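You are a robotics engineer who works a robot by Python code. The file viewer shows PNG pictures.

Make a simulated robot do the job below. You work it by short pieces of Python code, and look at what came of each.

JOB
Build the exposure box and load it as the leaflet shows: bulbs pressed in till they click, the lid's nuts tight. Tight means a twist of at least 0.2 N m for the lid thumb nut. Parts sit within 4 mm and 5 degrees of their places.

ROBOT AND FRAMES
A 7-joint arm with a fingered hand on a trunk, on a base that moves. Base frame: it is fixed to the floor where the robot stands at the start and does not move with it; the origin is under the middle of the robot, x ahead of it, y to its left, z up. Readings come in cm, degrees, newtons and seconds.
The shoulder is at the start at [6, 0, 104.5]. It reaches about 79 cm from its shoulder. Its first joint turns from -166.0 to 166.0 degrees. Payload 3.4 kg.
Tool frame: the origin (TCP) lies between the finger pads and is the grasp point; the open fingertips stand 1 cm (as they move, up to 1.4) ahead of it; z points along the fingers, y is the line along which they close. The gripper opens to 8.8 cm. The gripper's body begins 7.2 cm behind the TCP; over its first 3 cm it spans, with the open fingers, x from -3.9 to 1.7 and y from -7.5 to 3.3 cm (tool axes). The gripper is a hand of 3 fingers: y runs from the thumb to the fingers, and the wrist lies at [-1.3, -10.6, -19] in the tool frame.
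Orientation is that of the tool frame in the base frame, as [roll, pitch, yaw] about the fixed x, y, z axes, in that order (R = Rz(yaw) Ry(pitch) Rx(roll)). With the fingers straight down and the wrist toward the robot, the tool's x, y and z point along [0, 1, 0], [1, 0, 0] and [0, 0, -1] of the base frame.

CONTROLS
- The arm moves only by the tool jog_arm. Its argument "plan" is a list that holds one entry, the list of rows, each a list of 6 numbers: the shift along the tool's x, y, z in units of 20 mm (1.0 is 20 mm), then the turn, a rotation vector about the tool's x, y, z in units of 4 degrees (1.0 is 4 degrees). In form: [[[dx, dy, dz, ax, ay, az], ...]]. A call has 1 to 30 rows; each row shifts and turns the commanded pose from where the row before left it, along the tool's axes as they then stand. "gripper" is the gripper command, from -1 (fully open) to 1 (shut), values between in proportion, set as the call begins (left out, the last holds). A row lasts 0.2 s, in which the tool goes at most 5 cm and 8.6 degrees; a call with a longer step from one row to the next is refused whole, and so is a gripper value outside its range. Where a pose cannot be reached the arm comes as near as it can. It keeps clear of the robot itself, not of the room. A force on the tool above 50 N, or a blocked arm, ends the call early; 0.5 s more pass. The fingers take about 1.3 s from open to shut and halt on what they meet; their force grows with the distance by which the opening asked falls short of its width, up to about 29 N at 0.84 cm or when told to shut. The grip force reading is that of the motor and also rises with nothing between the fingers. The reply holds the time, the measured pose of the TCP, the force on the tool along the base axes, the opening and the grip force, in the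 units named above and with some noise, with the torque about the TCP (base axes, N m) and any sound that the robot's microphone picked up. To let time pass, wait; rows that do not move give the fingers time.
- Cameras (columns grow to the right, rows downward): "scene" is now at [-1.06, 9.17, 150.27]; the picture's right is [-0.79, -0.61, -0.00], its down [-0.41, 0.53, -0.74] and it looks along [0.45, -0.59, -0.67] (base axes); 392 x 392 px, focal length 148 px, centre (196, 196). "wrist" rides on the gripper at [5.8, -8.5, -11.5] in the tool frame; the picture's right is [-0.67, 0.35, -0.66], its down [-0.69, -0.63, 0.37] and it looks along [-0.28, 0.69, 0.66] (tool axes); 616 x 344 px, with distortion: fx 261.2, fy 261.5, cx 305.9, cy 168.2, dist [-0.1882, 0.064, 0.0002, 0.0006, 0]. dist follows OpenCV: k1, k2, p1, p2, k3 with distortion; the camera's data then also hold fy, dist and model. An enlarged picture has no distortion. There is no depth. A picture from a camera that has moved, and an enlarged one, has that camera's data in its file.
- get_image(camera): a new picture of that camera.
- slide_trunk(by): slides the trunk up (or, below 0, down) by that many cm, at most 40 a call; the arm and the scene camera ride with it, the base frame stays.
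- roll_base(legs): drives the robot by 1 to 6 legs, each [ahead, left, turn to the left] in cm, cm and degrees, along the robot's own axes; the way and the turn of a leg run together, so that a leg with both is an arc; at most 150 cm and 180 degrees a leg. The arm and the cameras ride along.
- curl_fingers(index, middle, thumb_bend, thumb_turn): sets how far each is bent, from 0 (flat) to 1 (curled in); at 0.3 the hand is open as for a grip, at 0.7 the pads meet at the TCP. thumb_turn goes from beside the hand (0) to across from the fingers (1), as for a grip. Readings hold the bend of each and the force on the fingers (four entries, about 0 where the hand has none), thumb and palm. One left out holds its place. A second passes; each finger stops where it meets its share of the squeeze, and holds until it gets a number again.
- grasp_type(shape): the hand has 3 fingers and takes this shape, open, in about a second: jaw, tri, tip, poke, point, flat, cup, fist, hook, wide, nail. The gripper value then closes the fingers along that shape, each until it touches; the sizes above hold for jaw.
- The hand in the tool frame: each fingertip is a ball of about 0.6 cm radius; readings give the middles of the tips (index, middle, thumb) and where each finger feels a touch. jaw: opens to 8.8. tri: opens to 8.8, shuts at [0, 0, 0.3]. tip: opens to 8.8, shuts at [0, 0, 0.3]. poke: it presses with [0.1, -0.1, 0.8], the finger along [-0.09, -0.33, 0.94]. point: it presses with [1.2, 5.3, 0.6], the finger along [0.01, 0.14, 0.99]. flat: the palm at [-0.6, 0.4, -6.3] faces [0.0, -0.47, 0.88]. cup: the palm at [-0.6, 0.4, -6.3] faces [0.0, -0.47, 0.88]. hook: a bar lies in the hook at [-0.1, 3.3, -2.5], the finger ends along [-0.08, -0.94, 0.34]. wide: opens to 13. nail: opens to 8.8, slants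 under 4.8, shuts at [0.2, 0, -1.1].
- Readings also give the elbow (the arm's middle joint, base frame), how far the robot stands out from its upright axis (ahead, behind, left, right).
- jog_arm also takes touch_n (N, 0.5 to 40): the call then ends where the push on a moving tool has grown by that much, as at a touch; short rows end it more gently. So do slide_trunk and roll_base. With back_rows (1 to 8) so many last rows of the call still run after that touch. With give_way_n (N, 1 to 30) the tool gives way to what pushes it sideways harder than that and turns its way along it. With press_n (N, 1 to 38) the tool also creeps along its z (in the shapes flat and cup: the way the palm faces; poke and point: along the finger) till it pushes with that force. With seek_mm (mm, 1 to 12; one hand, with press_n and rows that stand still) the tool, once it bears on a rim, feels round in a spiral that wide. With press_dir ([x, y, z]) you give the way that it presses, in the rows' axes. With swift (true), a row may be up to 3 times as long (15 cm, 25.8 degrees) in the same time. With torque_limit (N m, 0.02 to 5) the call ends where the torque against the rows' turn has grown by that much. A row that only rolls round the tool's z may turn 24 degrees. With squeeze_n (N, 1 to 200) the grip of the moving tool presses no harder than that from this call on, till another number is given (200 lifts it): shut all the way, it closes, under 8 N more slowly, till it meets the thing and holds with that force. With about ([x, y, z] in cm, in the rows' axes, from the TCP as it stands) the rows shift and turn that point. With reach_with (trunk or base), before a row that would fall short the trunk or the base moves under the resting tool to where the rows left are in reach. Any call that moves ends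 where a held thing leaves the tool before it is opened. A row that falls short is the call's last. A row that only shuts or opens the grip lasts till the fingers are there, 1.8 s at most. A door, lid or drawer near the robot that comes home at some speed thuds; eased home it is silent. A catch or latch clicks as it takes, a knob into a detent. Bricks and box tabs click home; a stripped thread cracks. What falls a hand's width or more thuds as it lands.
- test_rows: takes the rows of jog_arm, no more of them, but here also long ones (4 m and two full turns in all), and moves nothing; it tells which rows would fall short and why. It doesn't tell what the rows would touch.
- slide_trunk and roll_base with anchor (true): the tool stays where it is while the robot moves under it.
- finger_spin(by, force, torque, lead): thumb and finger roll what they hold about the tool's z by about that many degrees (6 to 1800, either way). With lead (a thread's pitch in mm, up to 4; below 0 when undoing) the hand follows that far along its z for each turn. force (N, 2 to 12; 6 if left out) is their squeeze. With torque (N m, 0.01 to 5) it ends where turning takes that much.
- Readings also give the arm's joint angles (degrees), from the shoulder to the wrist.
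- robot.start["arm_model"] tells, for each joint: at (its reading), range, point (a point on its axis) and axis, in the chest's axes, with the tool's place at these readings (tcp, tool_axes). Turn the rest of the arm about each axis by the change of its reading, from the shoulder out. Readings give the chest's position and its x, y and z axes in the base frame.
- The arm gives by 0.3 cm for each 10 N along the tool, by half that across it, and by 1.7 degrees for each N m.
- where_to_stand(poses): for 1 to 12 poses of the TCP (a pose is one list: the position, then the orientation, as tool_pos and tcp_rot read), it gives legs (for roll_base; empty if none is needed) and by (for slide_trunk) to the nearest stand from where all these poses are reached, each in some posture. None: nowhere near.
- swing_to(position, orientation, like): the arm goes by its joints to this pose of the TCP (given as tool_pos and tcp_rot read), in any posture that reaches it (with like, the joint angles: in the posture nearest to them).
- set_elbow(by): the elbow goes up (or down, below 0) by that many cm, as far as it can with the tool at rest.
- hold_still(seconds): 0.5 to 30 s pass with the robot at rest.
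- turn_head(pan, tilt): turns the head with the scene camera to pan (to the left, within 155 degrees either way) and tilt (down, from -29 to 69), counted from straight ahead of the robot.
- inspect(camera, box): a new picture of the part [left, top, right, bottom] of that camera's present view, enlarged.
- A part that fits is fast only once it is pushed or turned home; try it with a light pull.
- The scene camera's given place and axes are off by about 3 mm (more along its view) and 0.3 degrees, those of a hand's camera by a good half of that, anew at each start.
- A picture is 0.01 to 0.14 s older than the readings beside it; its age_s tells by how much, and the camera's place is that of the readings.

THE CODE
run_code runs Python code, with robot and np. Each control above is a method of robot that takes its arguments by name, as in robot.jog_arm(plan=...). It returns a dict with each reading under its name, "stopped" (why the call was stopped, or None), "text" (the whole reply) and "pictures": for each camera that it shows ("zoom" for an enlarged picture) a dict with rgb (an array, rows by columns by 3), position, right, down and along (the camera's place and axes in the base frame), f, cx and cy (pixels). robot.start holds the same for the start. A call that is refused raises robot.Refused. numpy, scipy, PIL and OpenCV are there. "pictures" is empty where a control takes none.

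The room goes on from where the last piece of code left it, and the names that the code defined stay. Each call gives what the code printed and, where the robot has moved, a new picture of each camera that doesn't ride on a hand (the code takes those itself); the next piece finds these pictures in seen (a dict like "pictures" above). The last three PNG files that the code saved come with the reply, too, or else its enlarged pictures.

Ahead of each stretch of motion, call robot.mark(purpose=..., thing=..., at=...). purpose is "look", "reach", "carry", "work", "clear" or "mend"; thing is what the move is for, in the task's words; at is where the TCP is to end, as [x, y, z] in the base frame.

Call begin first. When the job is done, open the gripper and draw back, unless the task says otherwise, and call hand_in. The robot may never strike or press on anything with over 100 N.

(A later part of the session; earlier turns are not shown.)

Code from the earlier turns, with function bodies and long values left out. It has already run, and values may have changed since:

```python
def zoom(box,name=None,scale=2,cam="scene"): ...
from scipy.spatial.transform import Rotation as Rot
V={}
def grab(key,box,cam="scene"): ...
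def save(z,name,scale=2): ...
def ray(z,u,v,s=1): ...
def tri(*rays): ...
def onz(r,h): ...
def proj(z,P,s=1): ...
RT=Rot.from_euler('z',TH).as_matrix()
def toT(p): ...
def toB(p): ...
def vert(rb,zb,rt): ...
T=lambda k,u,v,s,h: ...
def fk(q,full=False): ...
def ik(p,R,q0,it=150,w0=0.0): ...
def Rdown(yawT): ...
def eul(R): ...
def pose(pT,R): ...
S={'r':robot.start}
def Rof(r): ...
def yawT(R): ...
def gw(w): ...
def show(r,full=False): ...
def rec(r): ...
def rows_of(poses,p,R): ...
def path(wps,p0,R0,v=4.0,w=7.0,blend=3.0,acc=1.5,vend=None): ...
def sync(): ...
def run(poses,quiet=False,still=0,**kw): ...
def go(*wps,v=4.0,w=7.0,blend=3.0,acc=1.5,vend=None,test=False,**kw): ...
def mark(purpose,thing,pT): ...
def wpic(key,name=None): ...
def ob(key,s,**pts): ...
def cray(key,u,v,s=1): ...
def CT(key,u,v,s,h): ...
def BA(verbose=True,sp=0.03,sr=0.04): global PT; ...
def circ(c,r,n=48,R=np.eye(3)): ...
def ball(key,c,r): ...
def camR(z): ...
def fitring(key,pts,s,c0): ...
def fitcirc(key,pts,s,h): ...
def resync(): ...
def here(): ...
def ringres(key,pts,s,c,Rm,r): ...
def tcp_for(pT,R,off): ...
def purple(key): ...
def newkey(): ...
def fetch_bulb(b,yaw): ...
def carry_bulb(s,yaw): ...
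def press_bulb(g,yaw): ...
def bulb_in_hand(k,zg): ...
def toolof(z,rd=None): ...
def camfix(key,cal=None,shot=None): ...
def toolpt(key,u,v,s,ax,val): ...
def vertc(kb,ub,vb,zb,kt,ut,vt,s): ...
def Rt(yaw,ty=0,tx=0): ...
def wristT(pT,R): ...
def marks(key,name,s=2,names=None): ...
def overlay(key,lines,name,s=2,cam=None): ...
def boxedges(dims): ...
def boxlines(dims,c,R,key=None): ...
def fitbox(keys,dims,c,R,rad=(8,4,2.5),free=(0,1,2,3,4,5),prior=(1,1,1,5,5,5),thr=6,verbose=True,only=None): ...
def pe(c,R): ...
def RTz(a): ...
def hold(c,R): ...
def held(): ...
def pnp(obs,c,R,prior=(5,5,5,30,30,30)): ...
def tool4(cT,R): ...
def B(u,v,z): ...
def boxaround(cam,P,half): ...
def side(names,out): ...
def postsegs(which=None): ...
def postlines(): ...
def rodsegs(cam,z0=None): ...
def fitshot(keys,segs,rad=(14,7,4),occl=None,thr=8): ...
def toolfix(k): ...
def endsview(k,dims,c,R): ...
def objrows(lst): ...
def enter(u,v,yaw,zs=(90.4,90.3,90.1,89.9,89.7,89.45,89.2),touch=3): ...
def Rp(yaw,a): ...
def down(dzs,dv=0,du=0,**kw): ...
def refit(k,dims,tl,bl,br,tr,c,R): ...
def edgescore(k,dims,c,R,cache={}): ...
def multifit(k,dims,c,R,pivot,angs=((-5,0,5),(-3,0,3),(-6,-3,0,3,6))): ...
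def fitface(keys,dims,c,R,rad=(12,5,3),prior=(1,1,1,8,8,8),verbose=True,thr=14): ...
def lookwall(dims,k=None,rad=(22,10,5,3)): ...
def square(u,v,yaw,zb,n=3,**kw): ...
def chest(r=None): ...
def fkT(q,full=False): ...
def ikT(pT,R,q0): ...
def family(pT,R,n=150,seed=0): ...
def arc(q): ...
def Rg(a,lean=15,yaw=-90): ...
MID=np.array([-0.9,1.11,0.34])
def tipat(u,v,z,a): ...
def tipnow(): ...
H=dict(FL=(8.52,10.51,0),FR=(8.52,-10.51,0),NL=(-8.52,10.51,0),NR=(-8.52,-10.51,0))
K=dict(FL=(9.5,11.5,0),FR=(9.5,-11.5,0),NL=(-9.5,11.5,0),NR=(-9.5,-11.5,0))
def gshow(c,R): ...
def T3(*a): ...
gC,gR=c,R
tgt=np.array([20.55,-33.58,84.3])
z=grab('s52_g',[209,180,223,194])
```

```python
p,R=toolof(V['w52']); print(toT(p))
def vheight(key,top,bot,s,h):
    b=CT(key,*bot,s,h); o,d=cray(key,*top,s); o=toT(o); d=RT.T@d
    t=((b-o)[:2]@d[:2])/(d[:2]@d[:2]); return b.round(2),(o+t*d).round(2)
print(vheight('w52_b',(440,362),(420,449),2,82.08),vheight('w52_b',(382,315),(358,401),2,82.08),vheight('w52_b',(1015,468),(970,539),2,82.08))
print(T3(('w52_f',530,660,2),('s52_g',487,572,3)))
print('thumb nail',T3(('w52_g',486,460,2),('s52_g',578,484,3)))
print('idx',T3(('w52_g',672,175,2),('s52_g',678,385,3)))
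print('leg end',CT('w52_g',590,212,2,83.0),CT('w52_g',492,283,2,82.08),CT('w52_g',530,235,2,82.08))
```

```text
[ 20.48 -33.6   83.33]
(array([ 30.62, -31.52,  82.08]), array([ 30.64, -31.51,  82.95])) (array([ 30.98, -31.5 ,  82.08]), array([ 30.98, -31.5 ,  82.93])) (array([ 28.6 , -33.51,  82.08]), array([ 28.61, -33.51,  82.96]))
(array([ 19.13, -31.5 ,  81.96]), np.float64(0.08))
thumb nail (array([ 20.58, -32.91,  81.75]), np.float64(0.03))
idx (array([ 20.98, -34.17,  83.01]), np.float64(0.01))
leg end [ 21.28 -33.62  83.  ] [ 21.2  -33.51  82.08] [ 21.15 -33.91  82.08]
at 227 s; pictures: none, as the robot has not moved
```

```python
P0=here().copy()
mark('mend','glass',P0+[0,-3.9,1.5])
run([(toB(P0+d),Rg(a,0,-89.6)) for d,a in (([0,-0.05,0.2],90.5),([0,-0.3,0.5],91.5),([0,-0.8,0.85],92.5),([0,-1.3,1.1],93.3))],still=2)
show(S['r'],True)
z=grab('s53_f',[182,160,240,204]); save(z,'c.png',3)
wpic('w53','b.png')
```

```text
t227.9 T [ 20.62 -34.93  84.42] yaw -89.5 z [0.001, -0.059, -0.998] F [ 0.55  1.46 -1.1 ] M [-0.01  0.03  0.03] w 0.0 gf 13.6 stop: None | mean force: [0.48, 0.68, -1.36] / touch: [[0.44, 0.2, 0.12], [-0.96, 0.2, 0.05], [0.07, -0.23, 0.19]] / joints allow a turn about the tool's z of: [20.0, -170.0]
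time: 227.9
tool_pos: [61.05, -47.48, 84.42]
tcp_rot: [176.6, 0.0, -23.9]
contact_force: [1.1, 1.1, -1.1]
mean force: [0.48, 0.68, -1.36]
ft_torque: [0.0, 0.03, 0.03]
grip_width: 0.0
gripper_force: 13.6
shape: fingers
bend: [0.71, 0.71, 0.71, 1.0]
finger forces: [8.9, 4.7, 0.0, 0.0, 14.3, 0.0]
fingertips: [[0.51, 0.54, 0.07], [-1.03, 0.56, 0.13], [0.07, -0.58, 0.19]]
touch: [[0.44, 0.2, 0.12], [-0.96, 0.2, 0.05], [0.07, -0.23, 0.19]]
joint angles: [-34.8, 84.7, -77.6, 57.9, 39.2, 70.1, 77.7]
elbow: [40.58, -16.48, 106.27]
joints allow a turn about the tool's z of: [20.0, -170.0]
trunk travel left (down, up): [-51.9, 7.1]
robot x, y, heading: [9.34, -15.25, -24.4]
stands out: [68.2, 26.8, 27.7, 28.1]
chest position: [9.2, -15.35, 104.57]
chest axes: [[0.9123, -0.4095, -0.0003], [0.4095, 0.9123, -0.0008], [0.0006, 0.0006, 1.0]]
head pan, tilt: [-8.0, 52.0]
at 228 s; pictures: scene, c.png, b.png
```

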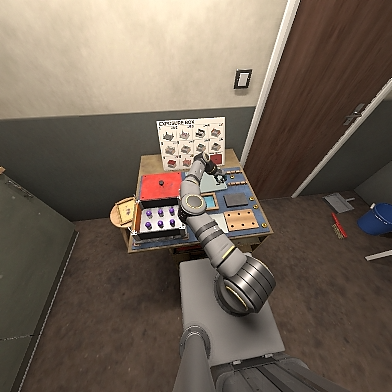

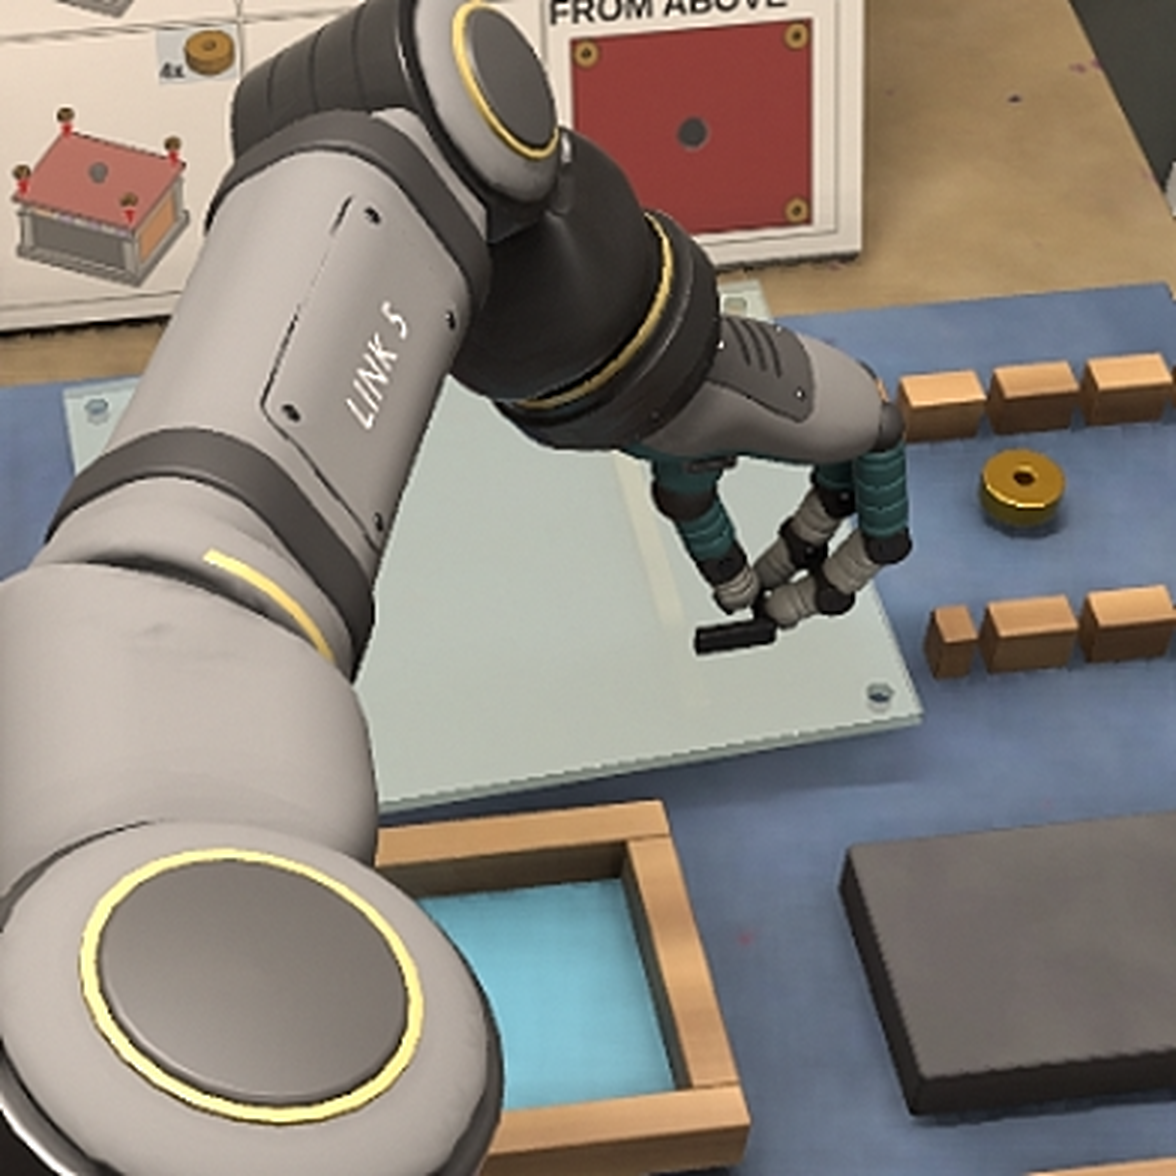

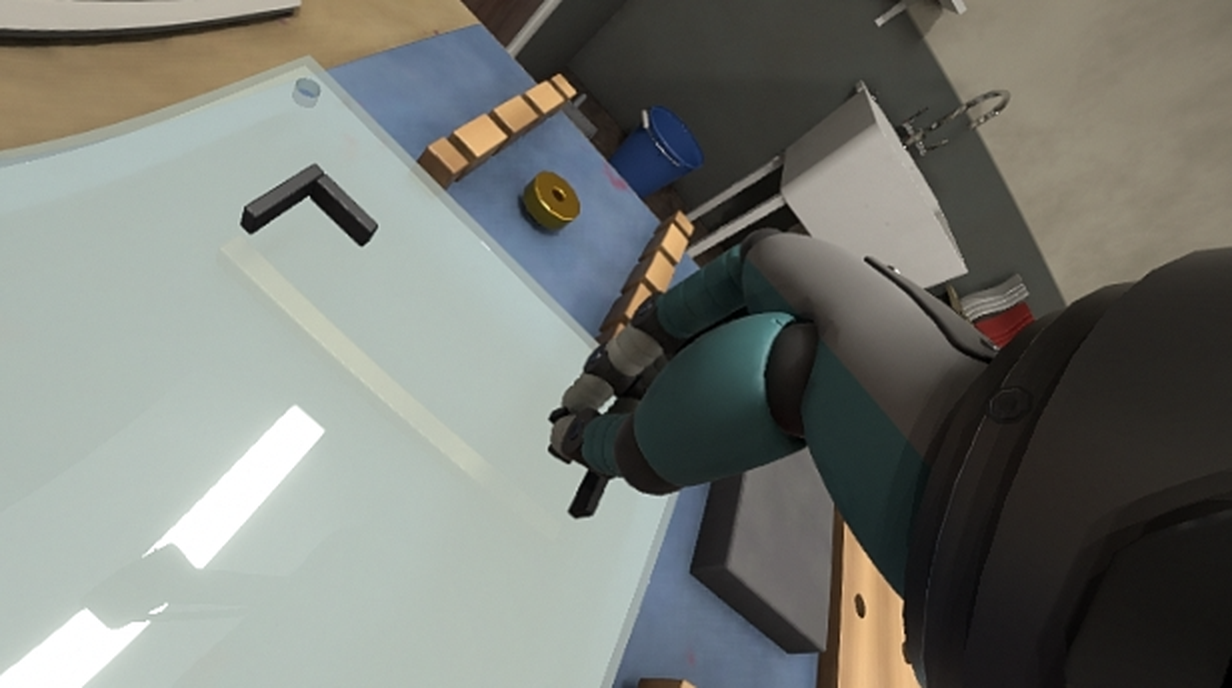

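```python
c,R=pnp([('s53_f',63,391,3,K['FL']),('s53_f',96,405,3,H['FL']),('s53_f',760,281,3,K['FR']),('s53_f',734,301,3,H['FR']),('s53_f',921,713,3,K['NR']),('s53_f',879,691,3,H['NR']),
 ('w53',309,56,2,K['FR']),('w53',308,88,2,H['FR']),('w53',568,512,2,(-5.62,-5.64,0))],gC,gR)
gshow(c,R); gC,gR=c,R
print([toT(c+R@np.array([u,-11.5,-.5])).round(2) for u in (-5.3,4.8)])
```

```text
pnp res 2.06
c [ 24.82 -27.    82.74] rot [-4.29  0.32  1.16] {'FL': [33.12, -16.35, 81.9], 'FR': [33.55, -37.31, 83.47], 'NL': [16.09, -16.69, 82.01], 'NR': [16.52, -37.65, 83.58]}
[array([ 19.75, -38.61,  83.14]), array([ 29.85, -38.41,  83.07])]
at 228 s; pictures: none, as the robot has not moved
```

```python
P1=here().copy()
run([(toB(P1+d),Rg(93.5,0,y)) for d,y in (([0,-0.4,0.15],-89.7),([0,-1.1,0.28],-89.9),([0,-1.8,0.3],-90.1),([0,-2.4,0.3],-90.3),([0,-2.65,0.2],-90.4),([0,-2.65,0.0],-90.4),([0,-2.65,-0.15],-90.4))],still=2)
print(S['r']['finger forces'])
z=grab('s54_f',[182,160,240,204]); save(z,'c.png',3)
wpic('w54','b.png')
```

```text
t229.8 T [ 20.54 -37.59  84.26] yaw -90.4 z [-0.004, -0.059, -0.998] F [ 0.27  0.12 -1.3 ] M [ 0.04 -0.01 -0.01] w 0.0 gf 13.9 stop: None | mean force: [0.14, 0.61, -1.57] / touch: [[0.35, 0.26, 0.06], [-0.99, 0.28, 0.08], [0.03, -0.1, 0.27]] / joints allow a turn about the tool's z of: [20.0, -170.0]
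[8.6, 5.2, 0.0, 0.0, 14.5, 0.0]
at 230 s; pictures: scene, c.png, b.png
```

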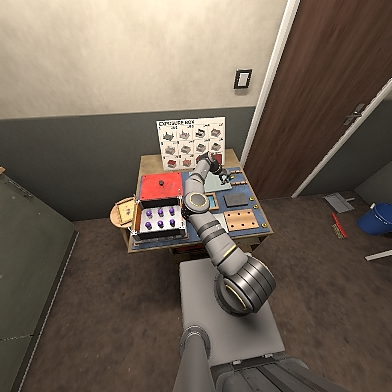

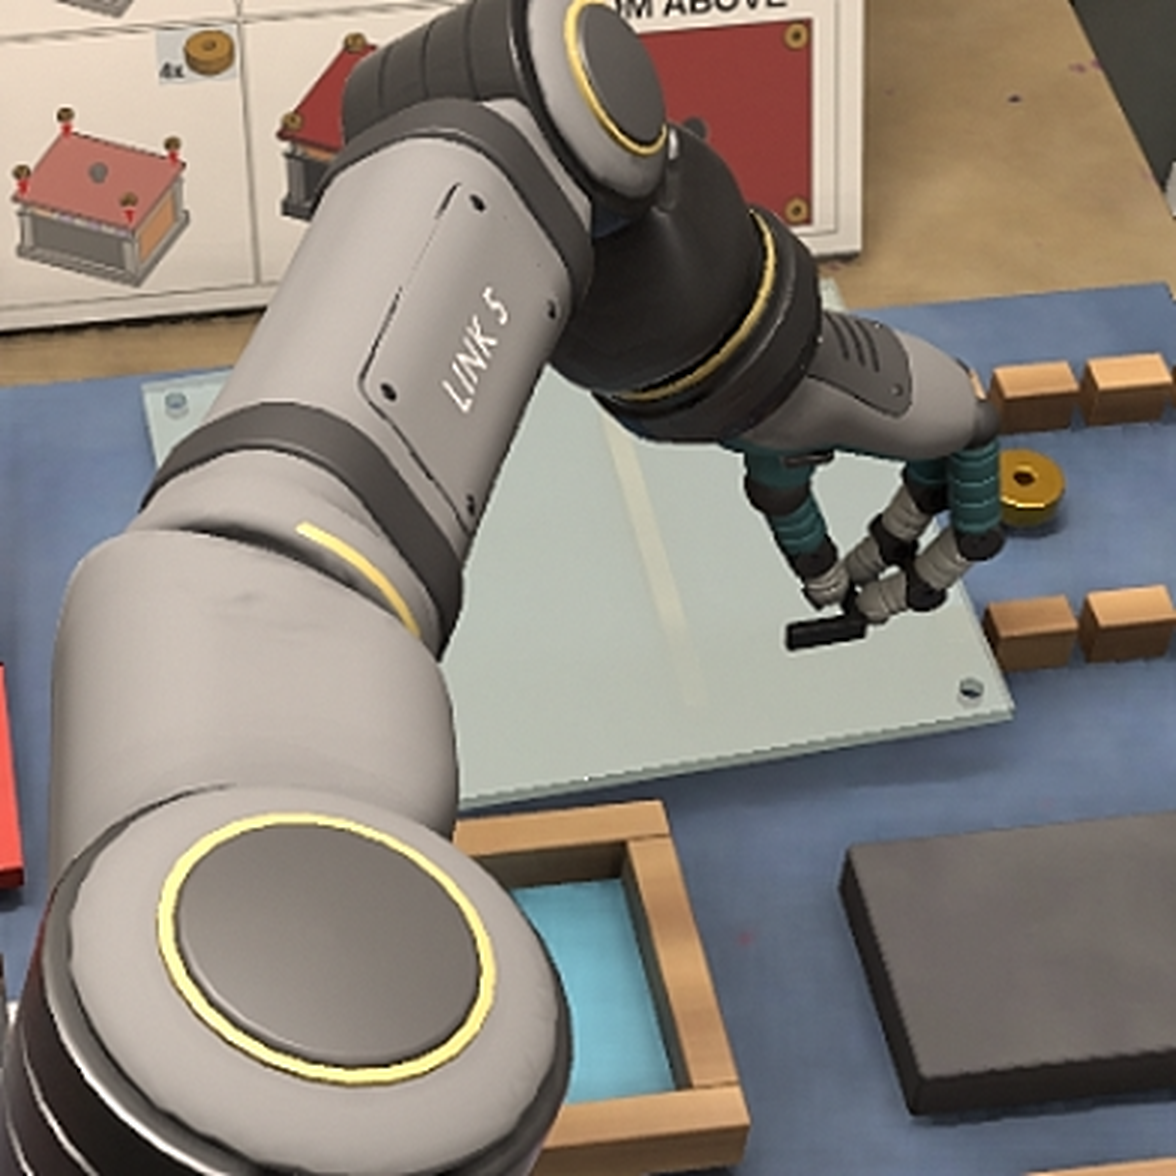

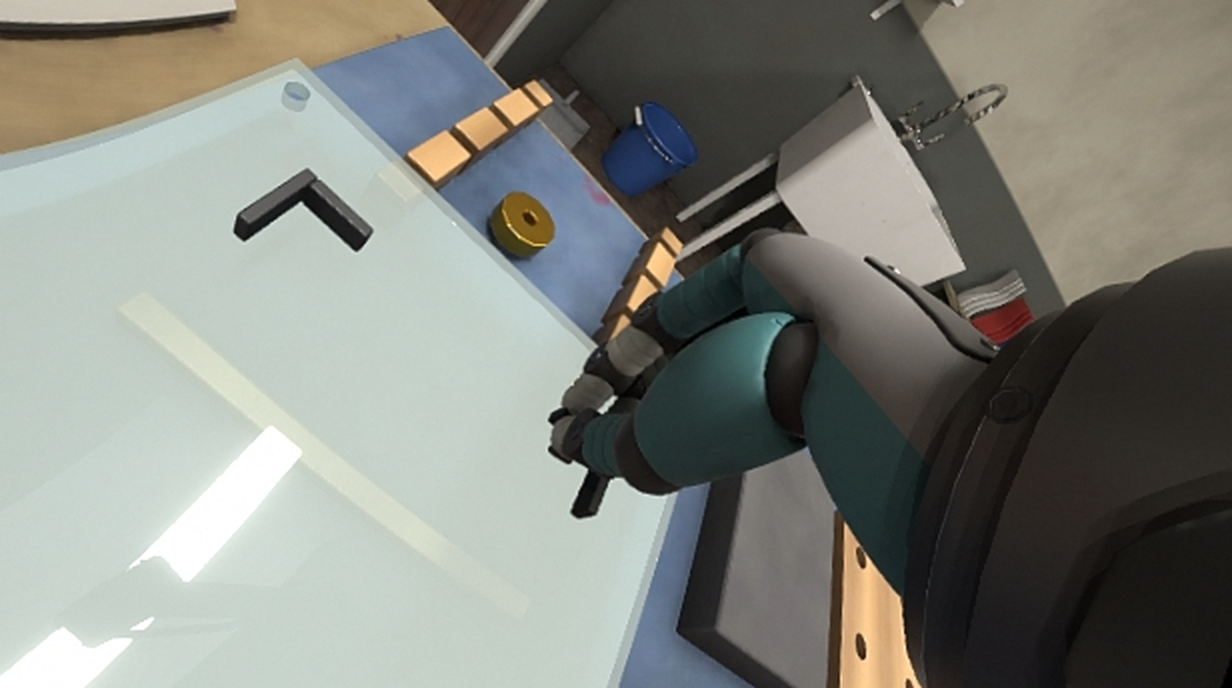

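```python
c,R=pnp([('s54_f',141,384,3,K['FL']),('s54_f',176,400,3,H['FL']),('s54_f',833,278,3,K['FR']),('s54_f',1014,706,3,K['NR']),('s54_f',971,686,3,H['NR']),
 ('w54',297,58,2,K['FR']),('w54',295,91,2,H['FR']),('w54',571,513,2,(-5.62,-5.64,0))],gC,gR)
gshow(c,R); gC,gR=c,R
print([toT(c+R@np.array([u,-11.5,-.5])).round(2) for u in (-5.3,0,4.8)])
```

```text
pnp res 1.08
c [ 24.69 -29.65  82.74] rot [-3.05  0.63  1.89] {'FL': [32.86, -18.88, 82.08], 'FR': [33.56, -39.86, 83.2], 'NL': [15.83, -19.44, 82.29], 'NR': [16.53, -40.41, 83.4]}
[array([ 19.77, -41.32,  82.92]), array([ 25.07, -41.15,  82.85]), array([ 29.87, -40.99,  82.8 ])]
at 230 s; pictures: none, as the robot has not moved
```

```python
down([0.1,0.17],quiet=True)
run([],still=1,gripper=gw(1.7))
GY=-90+1.9
def tipat(u,v,z,a,yaw=None):
    R=Rg(a,15,GY if yaw is None else yaw); return (tcp_for((u,v,z),R,MID),R)
h=here()
mark('reach','glass',tipat(23.0,-42.15,84.6,78)[0])
go((h+[0,0,1.5],S['R']),tipat(22.6,-41.6,85.3,82),tipat(23.0,-42.15,84.6,78),v=2.5,blend=1.2)
rec(robot.curl_fingers(index=0.64,middle=0.66,thumb_bend=0.2)); show(S['r']); print(tipnow(),S['r']['fingertips'])
wpic('w55','b.png'); z=grab('w55_f',[220,130,380,260],'wrist'); save(z,'a.png',2)
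z=grab('s55_f',[186,160,244,204]); save(z,'c.png',3)
```

```text
t232.4 T [ 20.49 -37.53  84.19] yaw -90.4 z [-0.002, -0.059, -0.998] F [-0.41 -0.07  0.7 ] M [-0.04  0.01 -0.02] w 1.93 gf 9.6 stop: None | mean force: [0.1, 0.25, 0.5] / touch: [[0.82, 1.57, 1.04], -, -] / joints allow a turn about the tool's z of: [20.0, -170.0]
t234.1 T [ 23.7  -41.19  85.4 ] yaw -88.0 z [0.249, 0.207, -0.946] F [ 0.62 -0.16 -0.2 ] M [-0.01  0.   -0.03] w 1.59 gf 0.1 stop: None | joints allow a turn about the tool's z of: [30.0, -40.0]
t235.1 T [ 23.7  -41.21  85.38] yaw -88.0 z [0.249, 0.207, -0.946] F [-0.12 -0.71  0.  ] M [-0.03 -0.01  0.  ] w 5.15 gf 0.0 stop: None | mean force: [-0.08, -0.48, -0.01]
[array([ 24.27, -42.3 ,  84.79]), array([ 22.93, -42.25,  84.57]), array([ 22.98, -36.06,  86.25])] [[0.42, 1.21, 0.47], [-0.93, 1.16, 0.36], [-0.58, -5.24, 0.06]]
at 235 s; pictures: scene, b.png, a.png, c.png
```

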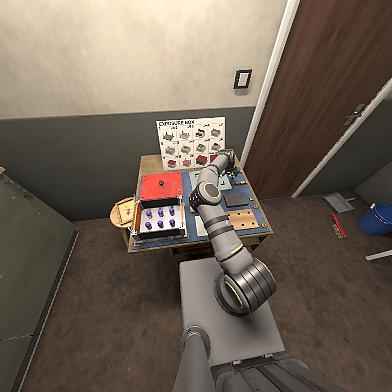

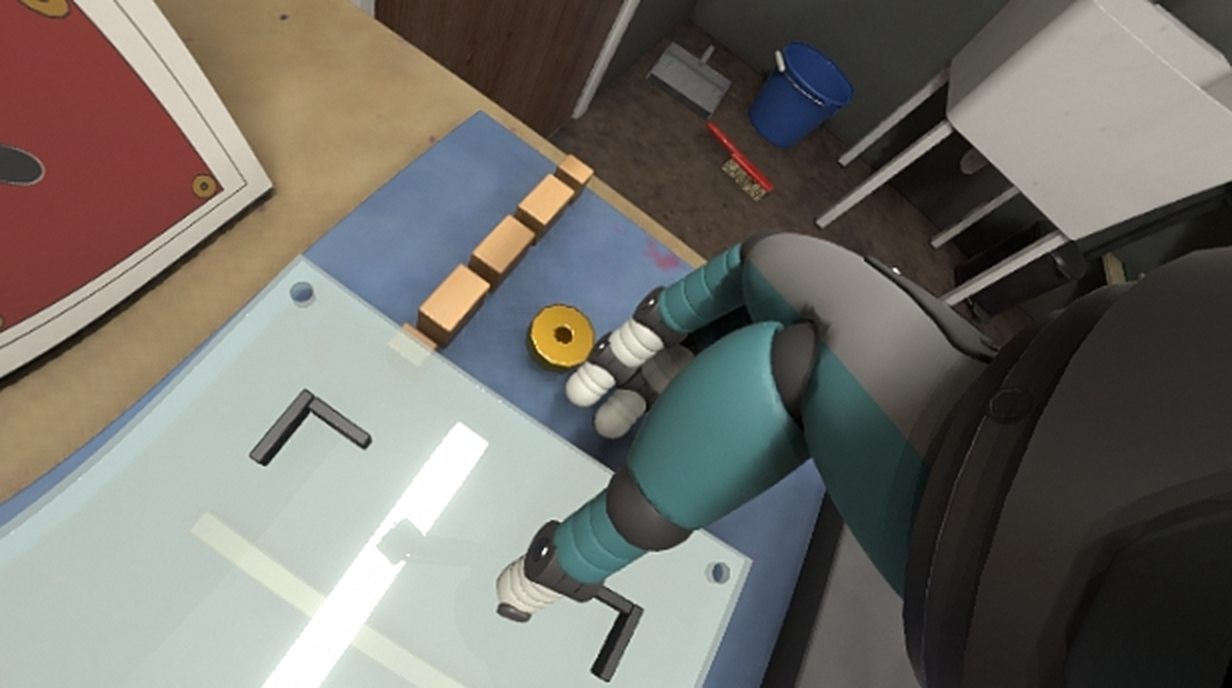

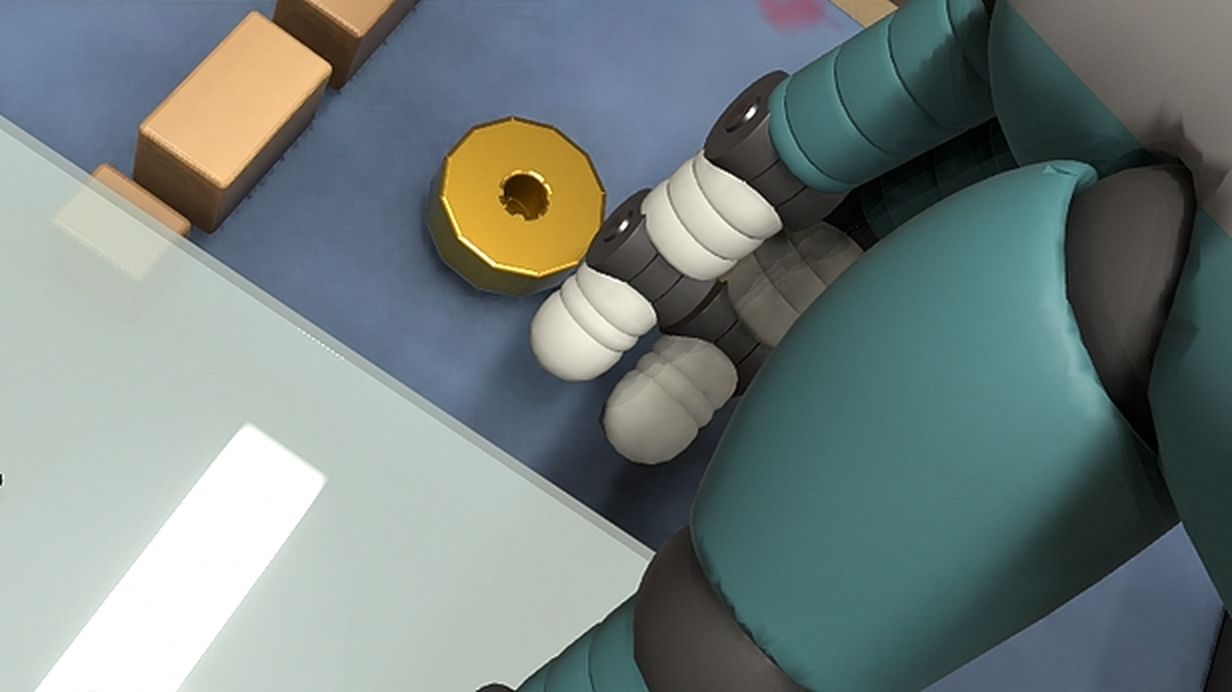

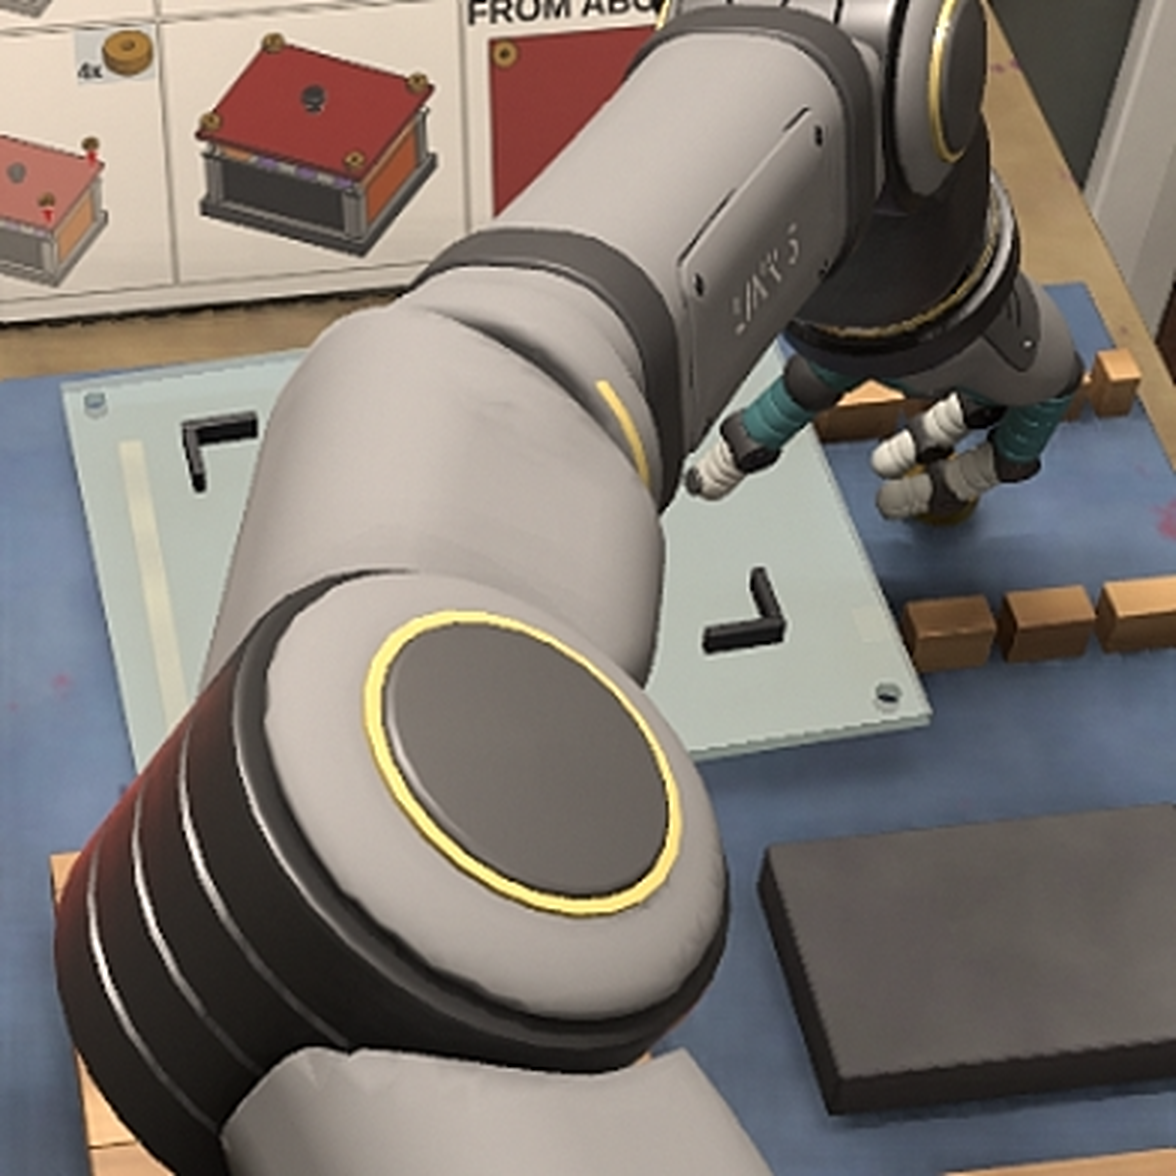

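```python
c,R=pnp([('s55_f',61,384,3,K['FL']),('s55_f',95,399,3,H['FL']),('s55_f',930,711,3,K['NR']),('s55_f',887,692,3,H['NR']),
 ('w55',302,254,2,K['FR']),('w55',302,292,2,H['FR']),('w55',753,561,2,K['NR']),('w55',718,572,2,H['NR'])],gC,gR)
gshow(c,R); gC,gR=c,R
print([toT(c+R@np.array([u,-11.5,-.5])).round(2) for u in (-2,0)])
resync()
mark('reach','glass',tipat(23.1,-38.3,81.92,45)[0])
seq=[(76,-42.15,84.0),(73,-42.1,83.2),(70,-41.95,82.4),(65,-41.4,81.87),(59,-40.5,81.77),(53,-39.5,81.8),(48,-38.7,81.87),(45,-38.3,81.92)]
ps=[]
for i,(a,v,z) in enumerate(seq):
    p,R=tipat(22.9+0.2*(i>4),v,z,a); ps.append((toB(p),R))
run(ps,still=2,touch_n=4)
print(tipnow(),S['r']['finger forces'])
wpic('w56','b.png'); z=grab('w56_f',[220,130,380,260],'wrist'); save(z,'a.png',2)
z=grab('s56_f',[186,160,244,204]); save(z,'c.png',3)
```

```text
pnp res 1.01
c [ 24.82 -29.66  82.51] rot [-2.67  0.72  1.47] {'FL': [33.06, -18.94, 81.91], 'FR': [33.61, -39.94, 82.88], 'NL': [16.03, -19.38, 82.13], 'NR': [16.58, -40.37, 83.11]}
[array([ 23.11, -41.21,  82.57]), array([ 25.11, -41.16,  82.54])]
t238.5 T [ 23.93 -37.77  82.91] yaw -88.1 z [0.241, 0.692, -0.68] F [-0.53  0.2   1.9 ] M [-0.03  0.05 -0.02] w 5.46 gf 1.5 stop: None | mean force: [-1.05, -0.85, 0.99] / touch: [[0.64, 1.31, -0.81], [-0.93, 2.73, 0.03], -] / joints allow a turn about the tool's z of: [10.0, -130.0]
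[array([ 24.58, -38.44,  81.95]), array([ 23.32, -38.1 ,  81.84]), array([ 23.18, -33.84,  86.88])] [1.0, 2.4, 0.0, 0.1, 0.1, 0.1]
at 239 s; pictures: scene, b.png, a.png, c.png
```

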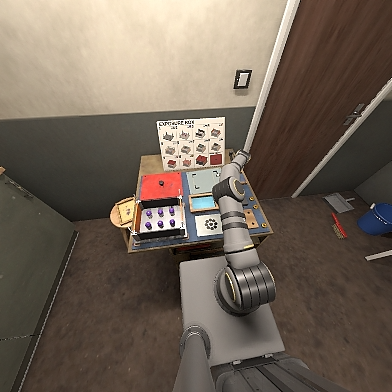

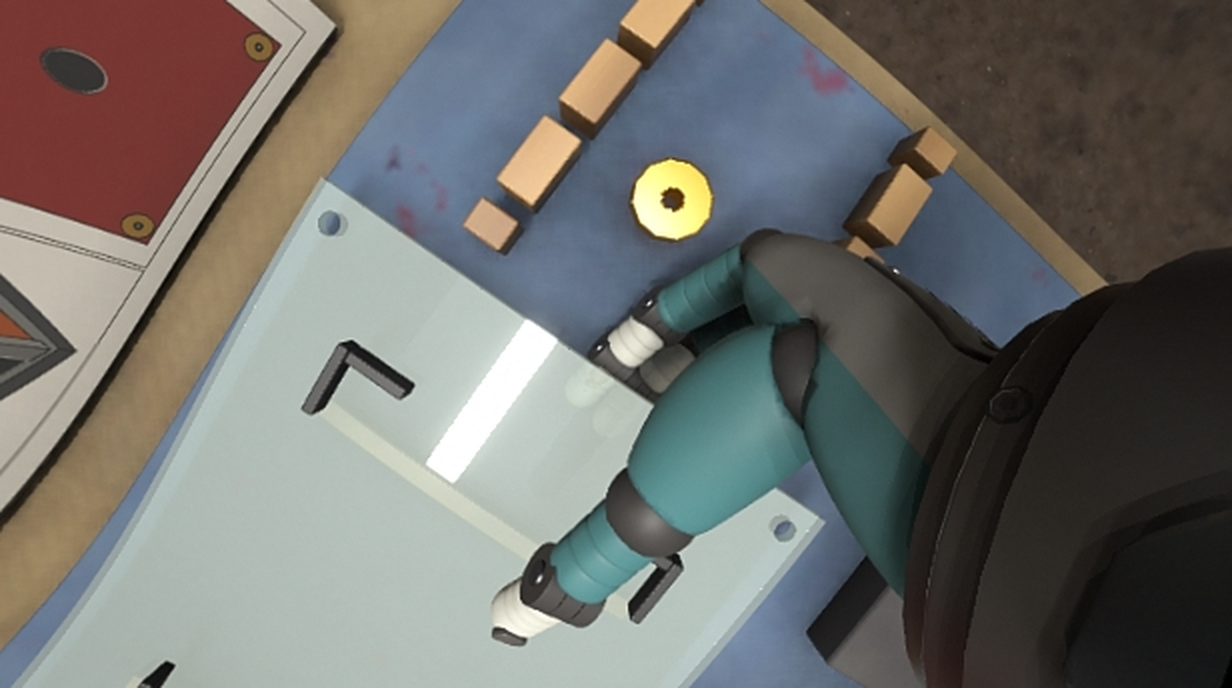

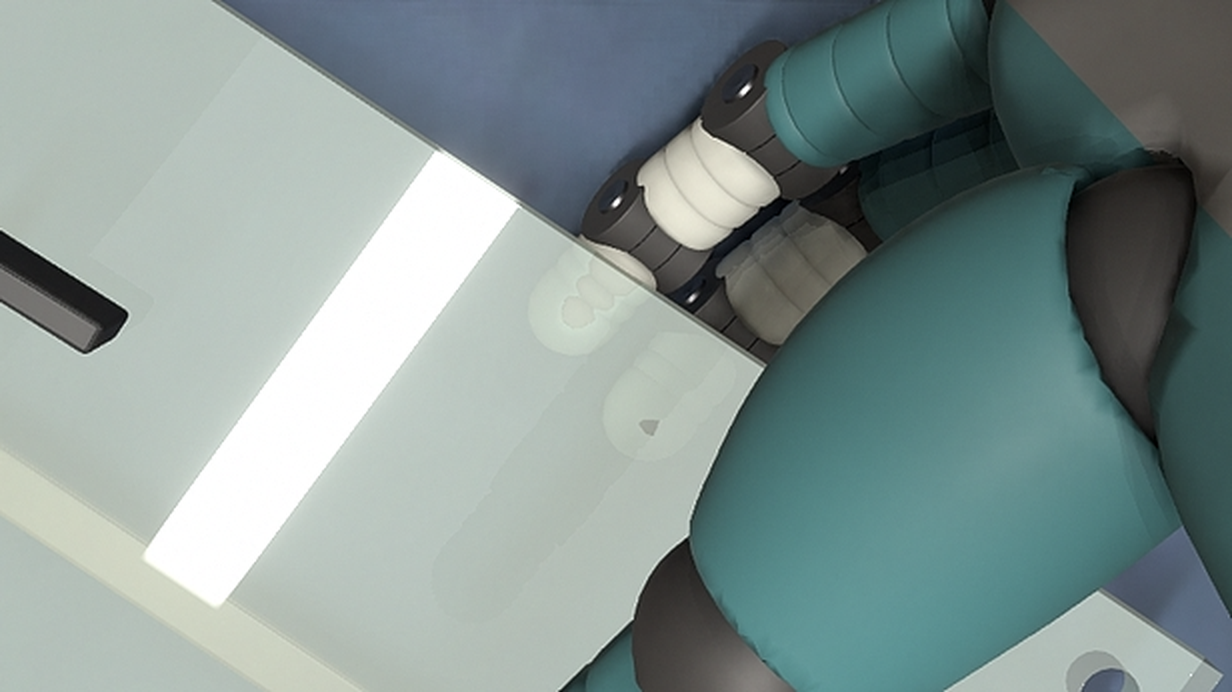

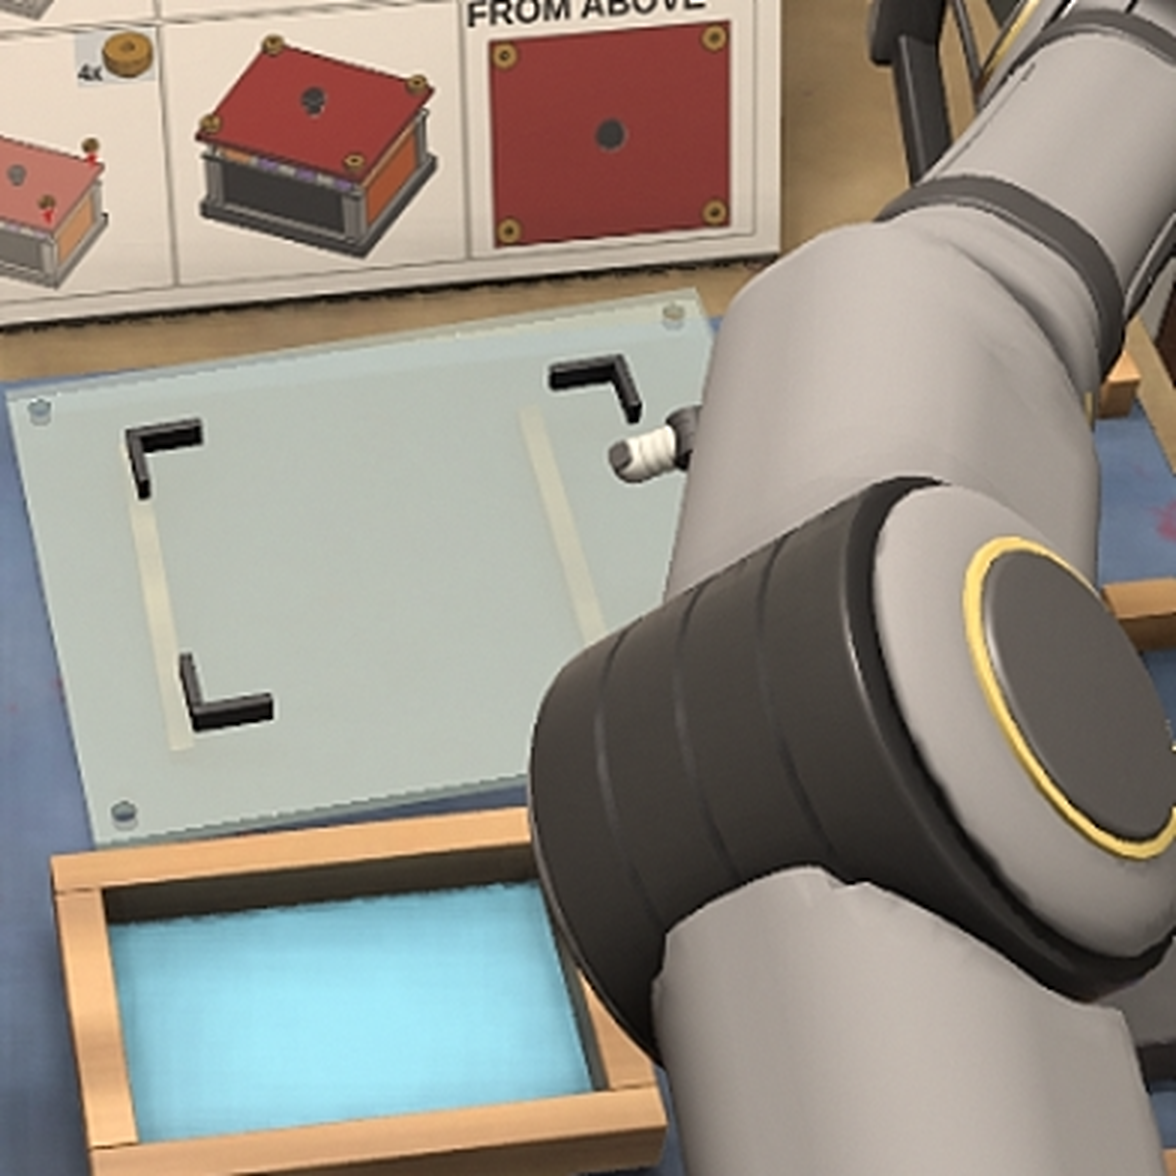

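```python
c,R=pnp([('s56_f',5,392,3,K['FL']),('s56_f',39,407,3,H['FL']),('s56_f',124,811,3,H['NL']),('s56_f',696,288,3,K['FR']),('s56_f',672,312,3,H['FR']),
 ('w56',322,177,2,K['FR']),('w56',330,223,2,H['FR']),('w56',826,520,2,K['NR']),('w56',783,528,2,H['NR'])],gC,gR)
gshow(c,R); gC,gR=c,R
print([toT(c+R@np.array([u,-11.5,-.5])).round(2) for u in (-2,0)], [toT(c+R@np.array([u,11.5,-.5])).round(2) for u in (-9.5,9.5)])
p,Rr=toolof(V['w56'])
print('tips in glass frame',[(R.T@(p+Rr@np.array(t)-c)).round(2) for t in S['r']['fingertips']])
print(S['r']['text'])
```

```text
pnp res 2.42
c [ 24.77 -27.8   82.45] rot [-2.44 -0.08  2.04] {'FL': [32.91, -17.01, 82.01], 'FR': [33.66, -37.99, 82.9], 'NL': [15.88, -17.61, 82.0], 'NR': [16.63, -38.6, 82.89]}
[array([ 23.18, -39.38,  82.44]), array([ 25.18, -39.31,  82.44])] [array([ 14.87, -16.68,  81.46]), array([ 33.86, -16.  ,  81.47])]
tips in glass frame [array([ -0.6 , -10.61,  -0.93]), array([ -1.85, -10.22,  -1.02]), array([-1.83, -6.17,  4.19])]
time: 238.5
tool_pos: [62.89, -51.43, 82.91]
tcp_rot: [-133.8, -10.7, -33.5]
contact_force: [-0.4, 0.4, 1.9]
mean force: [-1.05, -0.85, 0.99]
ft_torque: [-0.01, 0.06, -0.02]
grip_width: 5.46
gripper_force: 1.5
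shape: fingers
bend: [0.65, 0.66, 0.15, 1.0]
finger forces: [1.0, 2.4, 0.0, 0.1, 0.1, 0.1]
fingertips: [[0.56, 1.17, 0.34], [-0.74, 0.98, 0.35], [-0.6, -5.6, -0.16]]
touch: [[0.64, 1.31, -0.81], [-0.93, 2.73, 0.03], -]
joint angles: [-4.5, 72.6, -51.2, 52.8, 65.2, 68.1, 57.7]
elbow: [37.55, -29.04, 110.25]
joints allow a turn about the tool's z of: [10.0, -130.0]
trunk travel left (down, up): [-51.9, 7.1]
robot x, y, heading: [9.34, -15.24, -24.4]
stands out: [68.0, 26.7, 27.7, 28.1]
chest position: [9.16, -15.41, 104.53]
chest axes: [[0.9123, -0.4095, 0.0], [0.4095, 0.9123, -0.0004], [0.0001, 0.0004, 1.0]]
head pan, tilt: [-8.0, 52.0]
at 239 s; pictures: none, as the robot has not moved
```

```python
resync()
gy=np.radians(2.04); e1=np.array([np.sin(gy),-np.cos(gy),0]); e2=np.array([np.cos(gy),np.sin(gy),0]); ez=np.array([0,0,1.])
F0=toT(gC+gR@np.array([0,11.5,-.5])); print(F0)
def ballat(th,depth,x,F=None):
    t=np.radians(th); r=23-depth
    if F is None:
        tt=min(t,np.radians(14.8)); F=np.r_[F0[:2],81.58-3.2*np.sin(tt)]+e1*3.2*(1-np.cos(tt))
    return F+e1*(r*np.cos(t)+0.52*np.sin(t))+ez*(r*np.sin(t)-0.52*np.cos(t))+e2*x
print(ballat(2.44,1.28,-1.85),toT(S['p']+S['R']@MID))
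GY=-90+2.04
def arcpose(th,a,depth,x,F=None):
    R=Rg(a,15,GY); return toB(tcp_for(ballat(th,depth,x,F),R,MID)),R
ths=[3.5,6,10,15,20.5,26,31.5,36,39,40]
ps=[arcpose(t,45,1.35+0.5*(t-2.4)/37.6,-1.9) for t in ths]
mark('work','glass',toT(ps[-1][0]))
run(ps,still=2)
print(tipnow(),S['r']['finger forces'])
wpic('w57','b.png')
z=grab('s57_f',[176,140,244,204]); save(z,'c.png',3)
```

```text
[ 24.36 -16.34  81.46]
[ 23.29 -38.12  81.85] [ 23.19 -38.19  81.75]
t241.8 T [ 23.98 -32.82  95.19] yaw -88.4 z [0.234, 0.693, -0.682] F [-0.19 -0.31 -0.6 ] M [-0.03  0.02 -0.02] w 5.25 gf 0.4 stop: None | mean force: [-0.41, -0.5, -0.62] / touch: [-, [-0.86, 0.25, 0.36], -] / joints allow a turn about the tool's z of: [10.0, -160.0]
[array([ 24.63, -33.37,  94.39]), array([ 23.15, -32.99,  94.31]), array([ 23.25, -28.9 ,  99.16])] [0.0, 1.0, 0.1, 0.0, 0.0, 0.0]
at 242 s; pictures: scene, b.png, c.png
```

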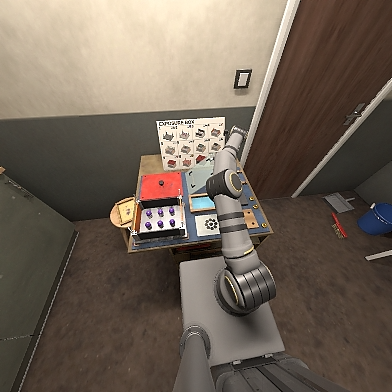

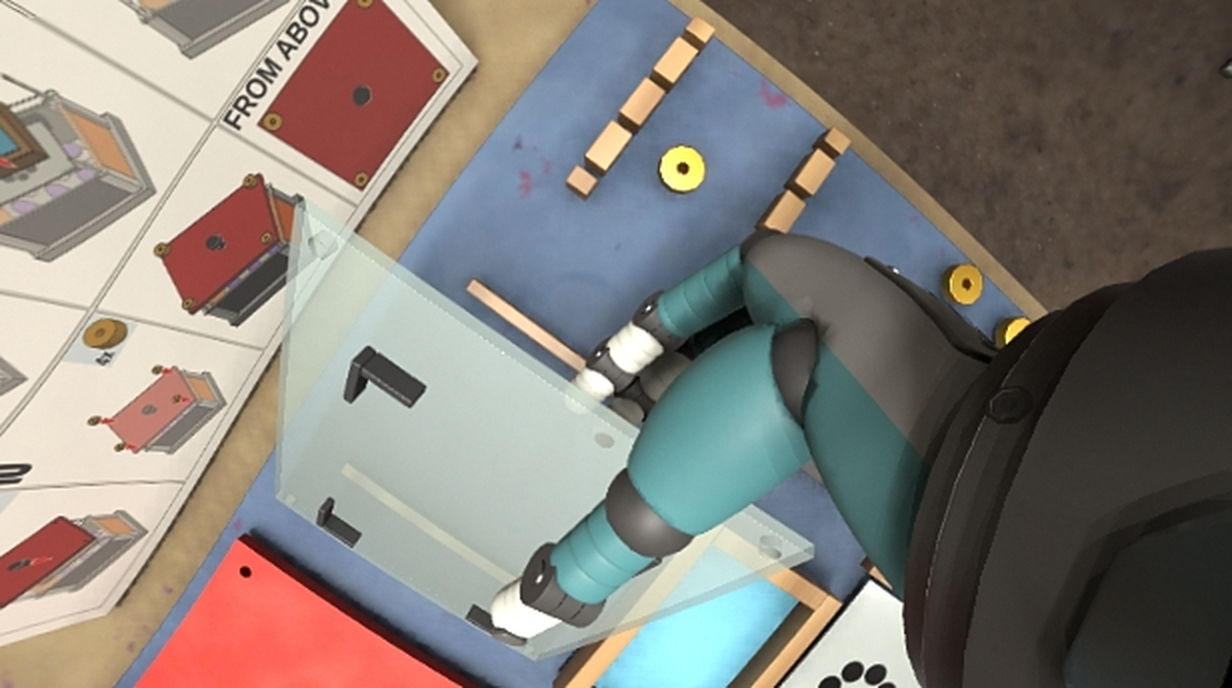

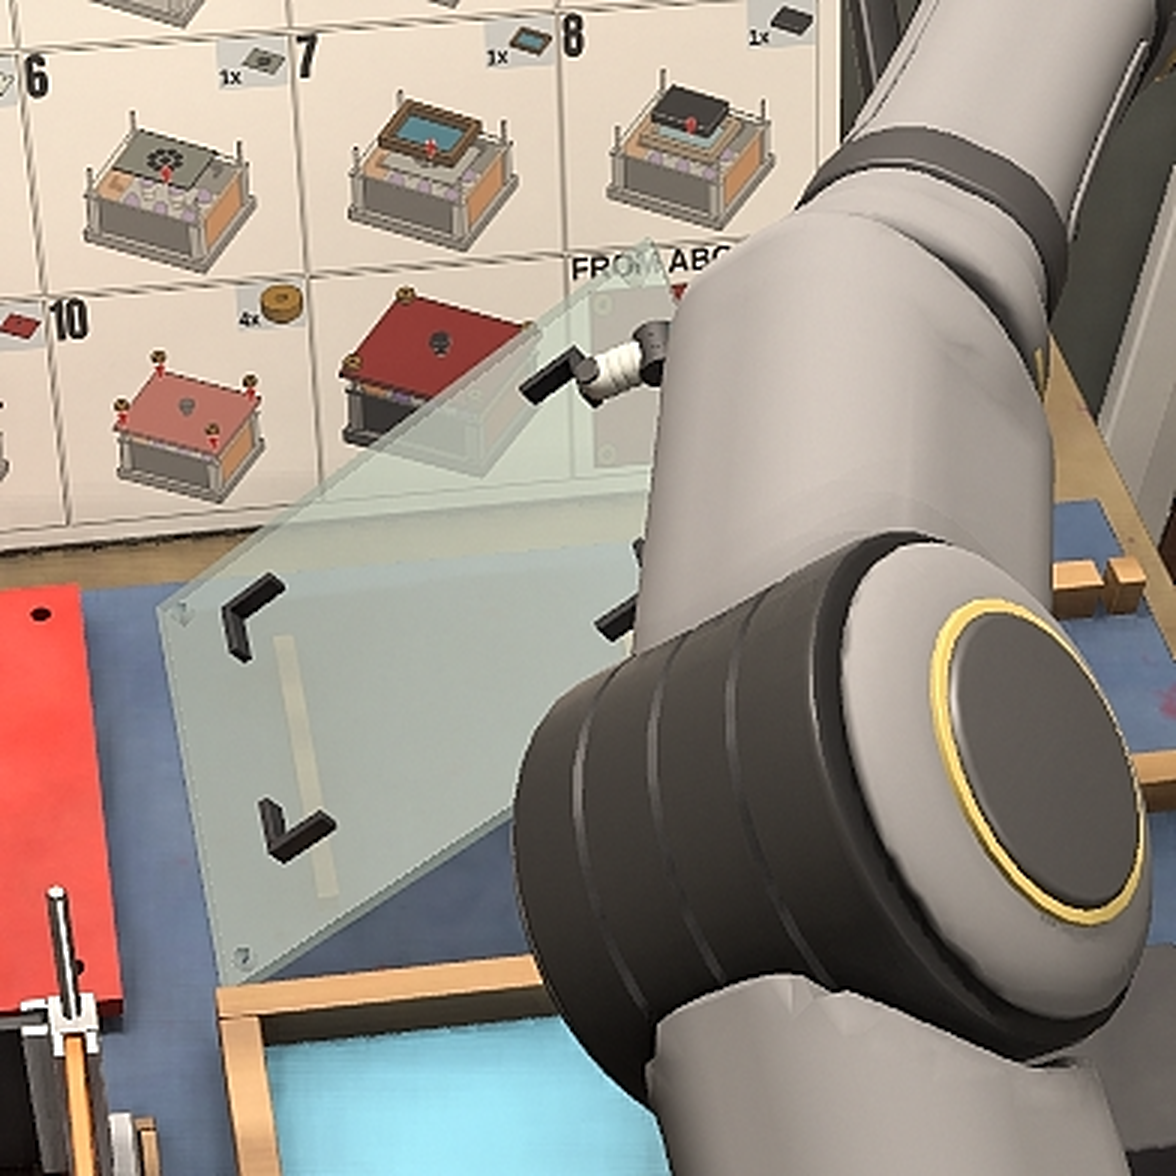

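```python
R0=gR@Rot.from_euler('x',-37.5,degrees=True).as_matrix(); c0=toB(F0*[1,1,0]+[0,0,80.76])+R0@np.array([0,-11.5,0.5])
c,R=pnp([('s57_f',156,607,3,K['FL']),('s57_f',180,612,3,H['FL']),('s57_f',243,956,3,H['NL']),('s57_f',648,238,3,K['FR']),
 ('w57',300,196,2,K['FR']),('w57',276,497,2,K['FL']),('w57',814,545,2,K['NR']),('w57',536,660,2,K['NL'])],c0,R0)
gshow(c,R); gC,gR=c,R
def ginfo(key):
    print('far edge',[toT(gC+gR@np.array([u,11.5,-.5])).round(2) for u in (-9.5,0,9.5)])
    p,Rr=toolof(V[key])
    print('tips in glass frame',[(gR.T@(p+Rr@np.array(t)-gC)).round(2) for t in V[key]['read']['fingertips']])
    print('euler zxy',Rot.from_matrix(RT.T@gR).as_euler('ZXY',degrees=True).round(2))
ginfo('w57')
```

```text
pnp res 0.57
c [ 24.88 -24.51  88.33] rot [-38.91  -0.29   2.04] {'FL': [33.07, -16.05, 81.67], 'FR': [33.73, -32.39, 94.87], 'NL': [16.04, -16.64, 81.79], 'NR': [16.7, -32.98, 94.99]}
far edge [array([ 15.04, -16.21,  80.79]), array([ 24.53, -15.89,  80.72]), array([ 34.03, -15.56,  80.65])]
tips in glass frame [array([ -0.62, -10.71,  -0.83]), array([ -2.09, -10.32,  -0.62]), array([ -1.88, -10.19,   5.72])]
euler zxy [  2.31 -38.9    0.51]
at 242 s; pictures: none, as the robot has not moved
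```

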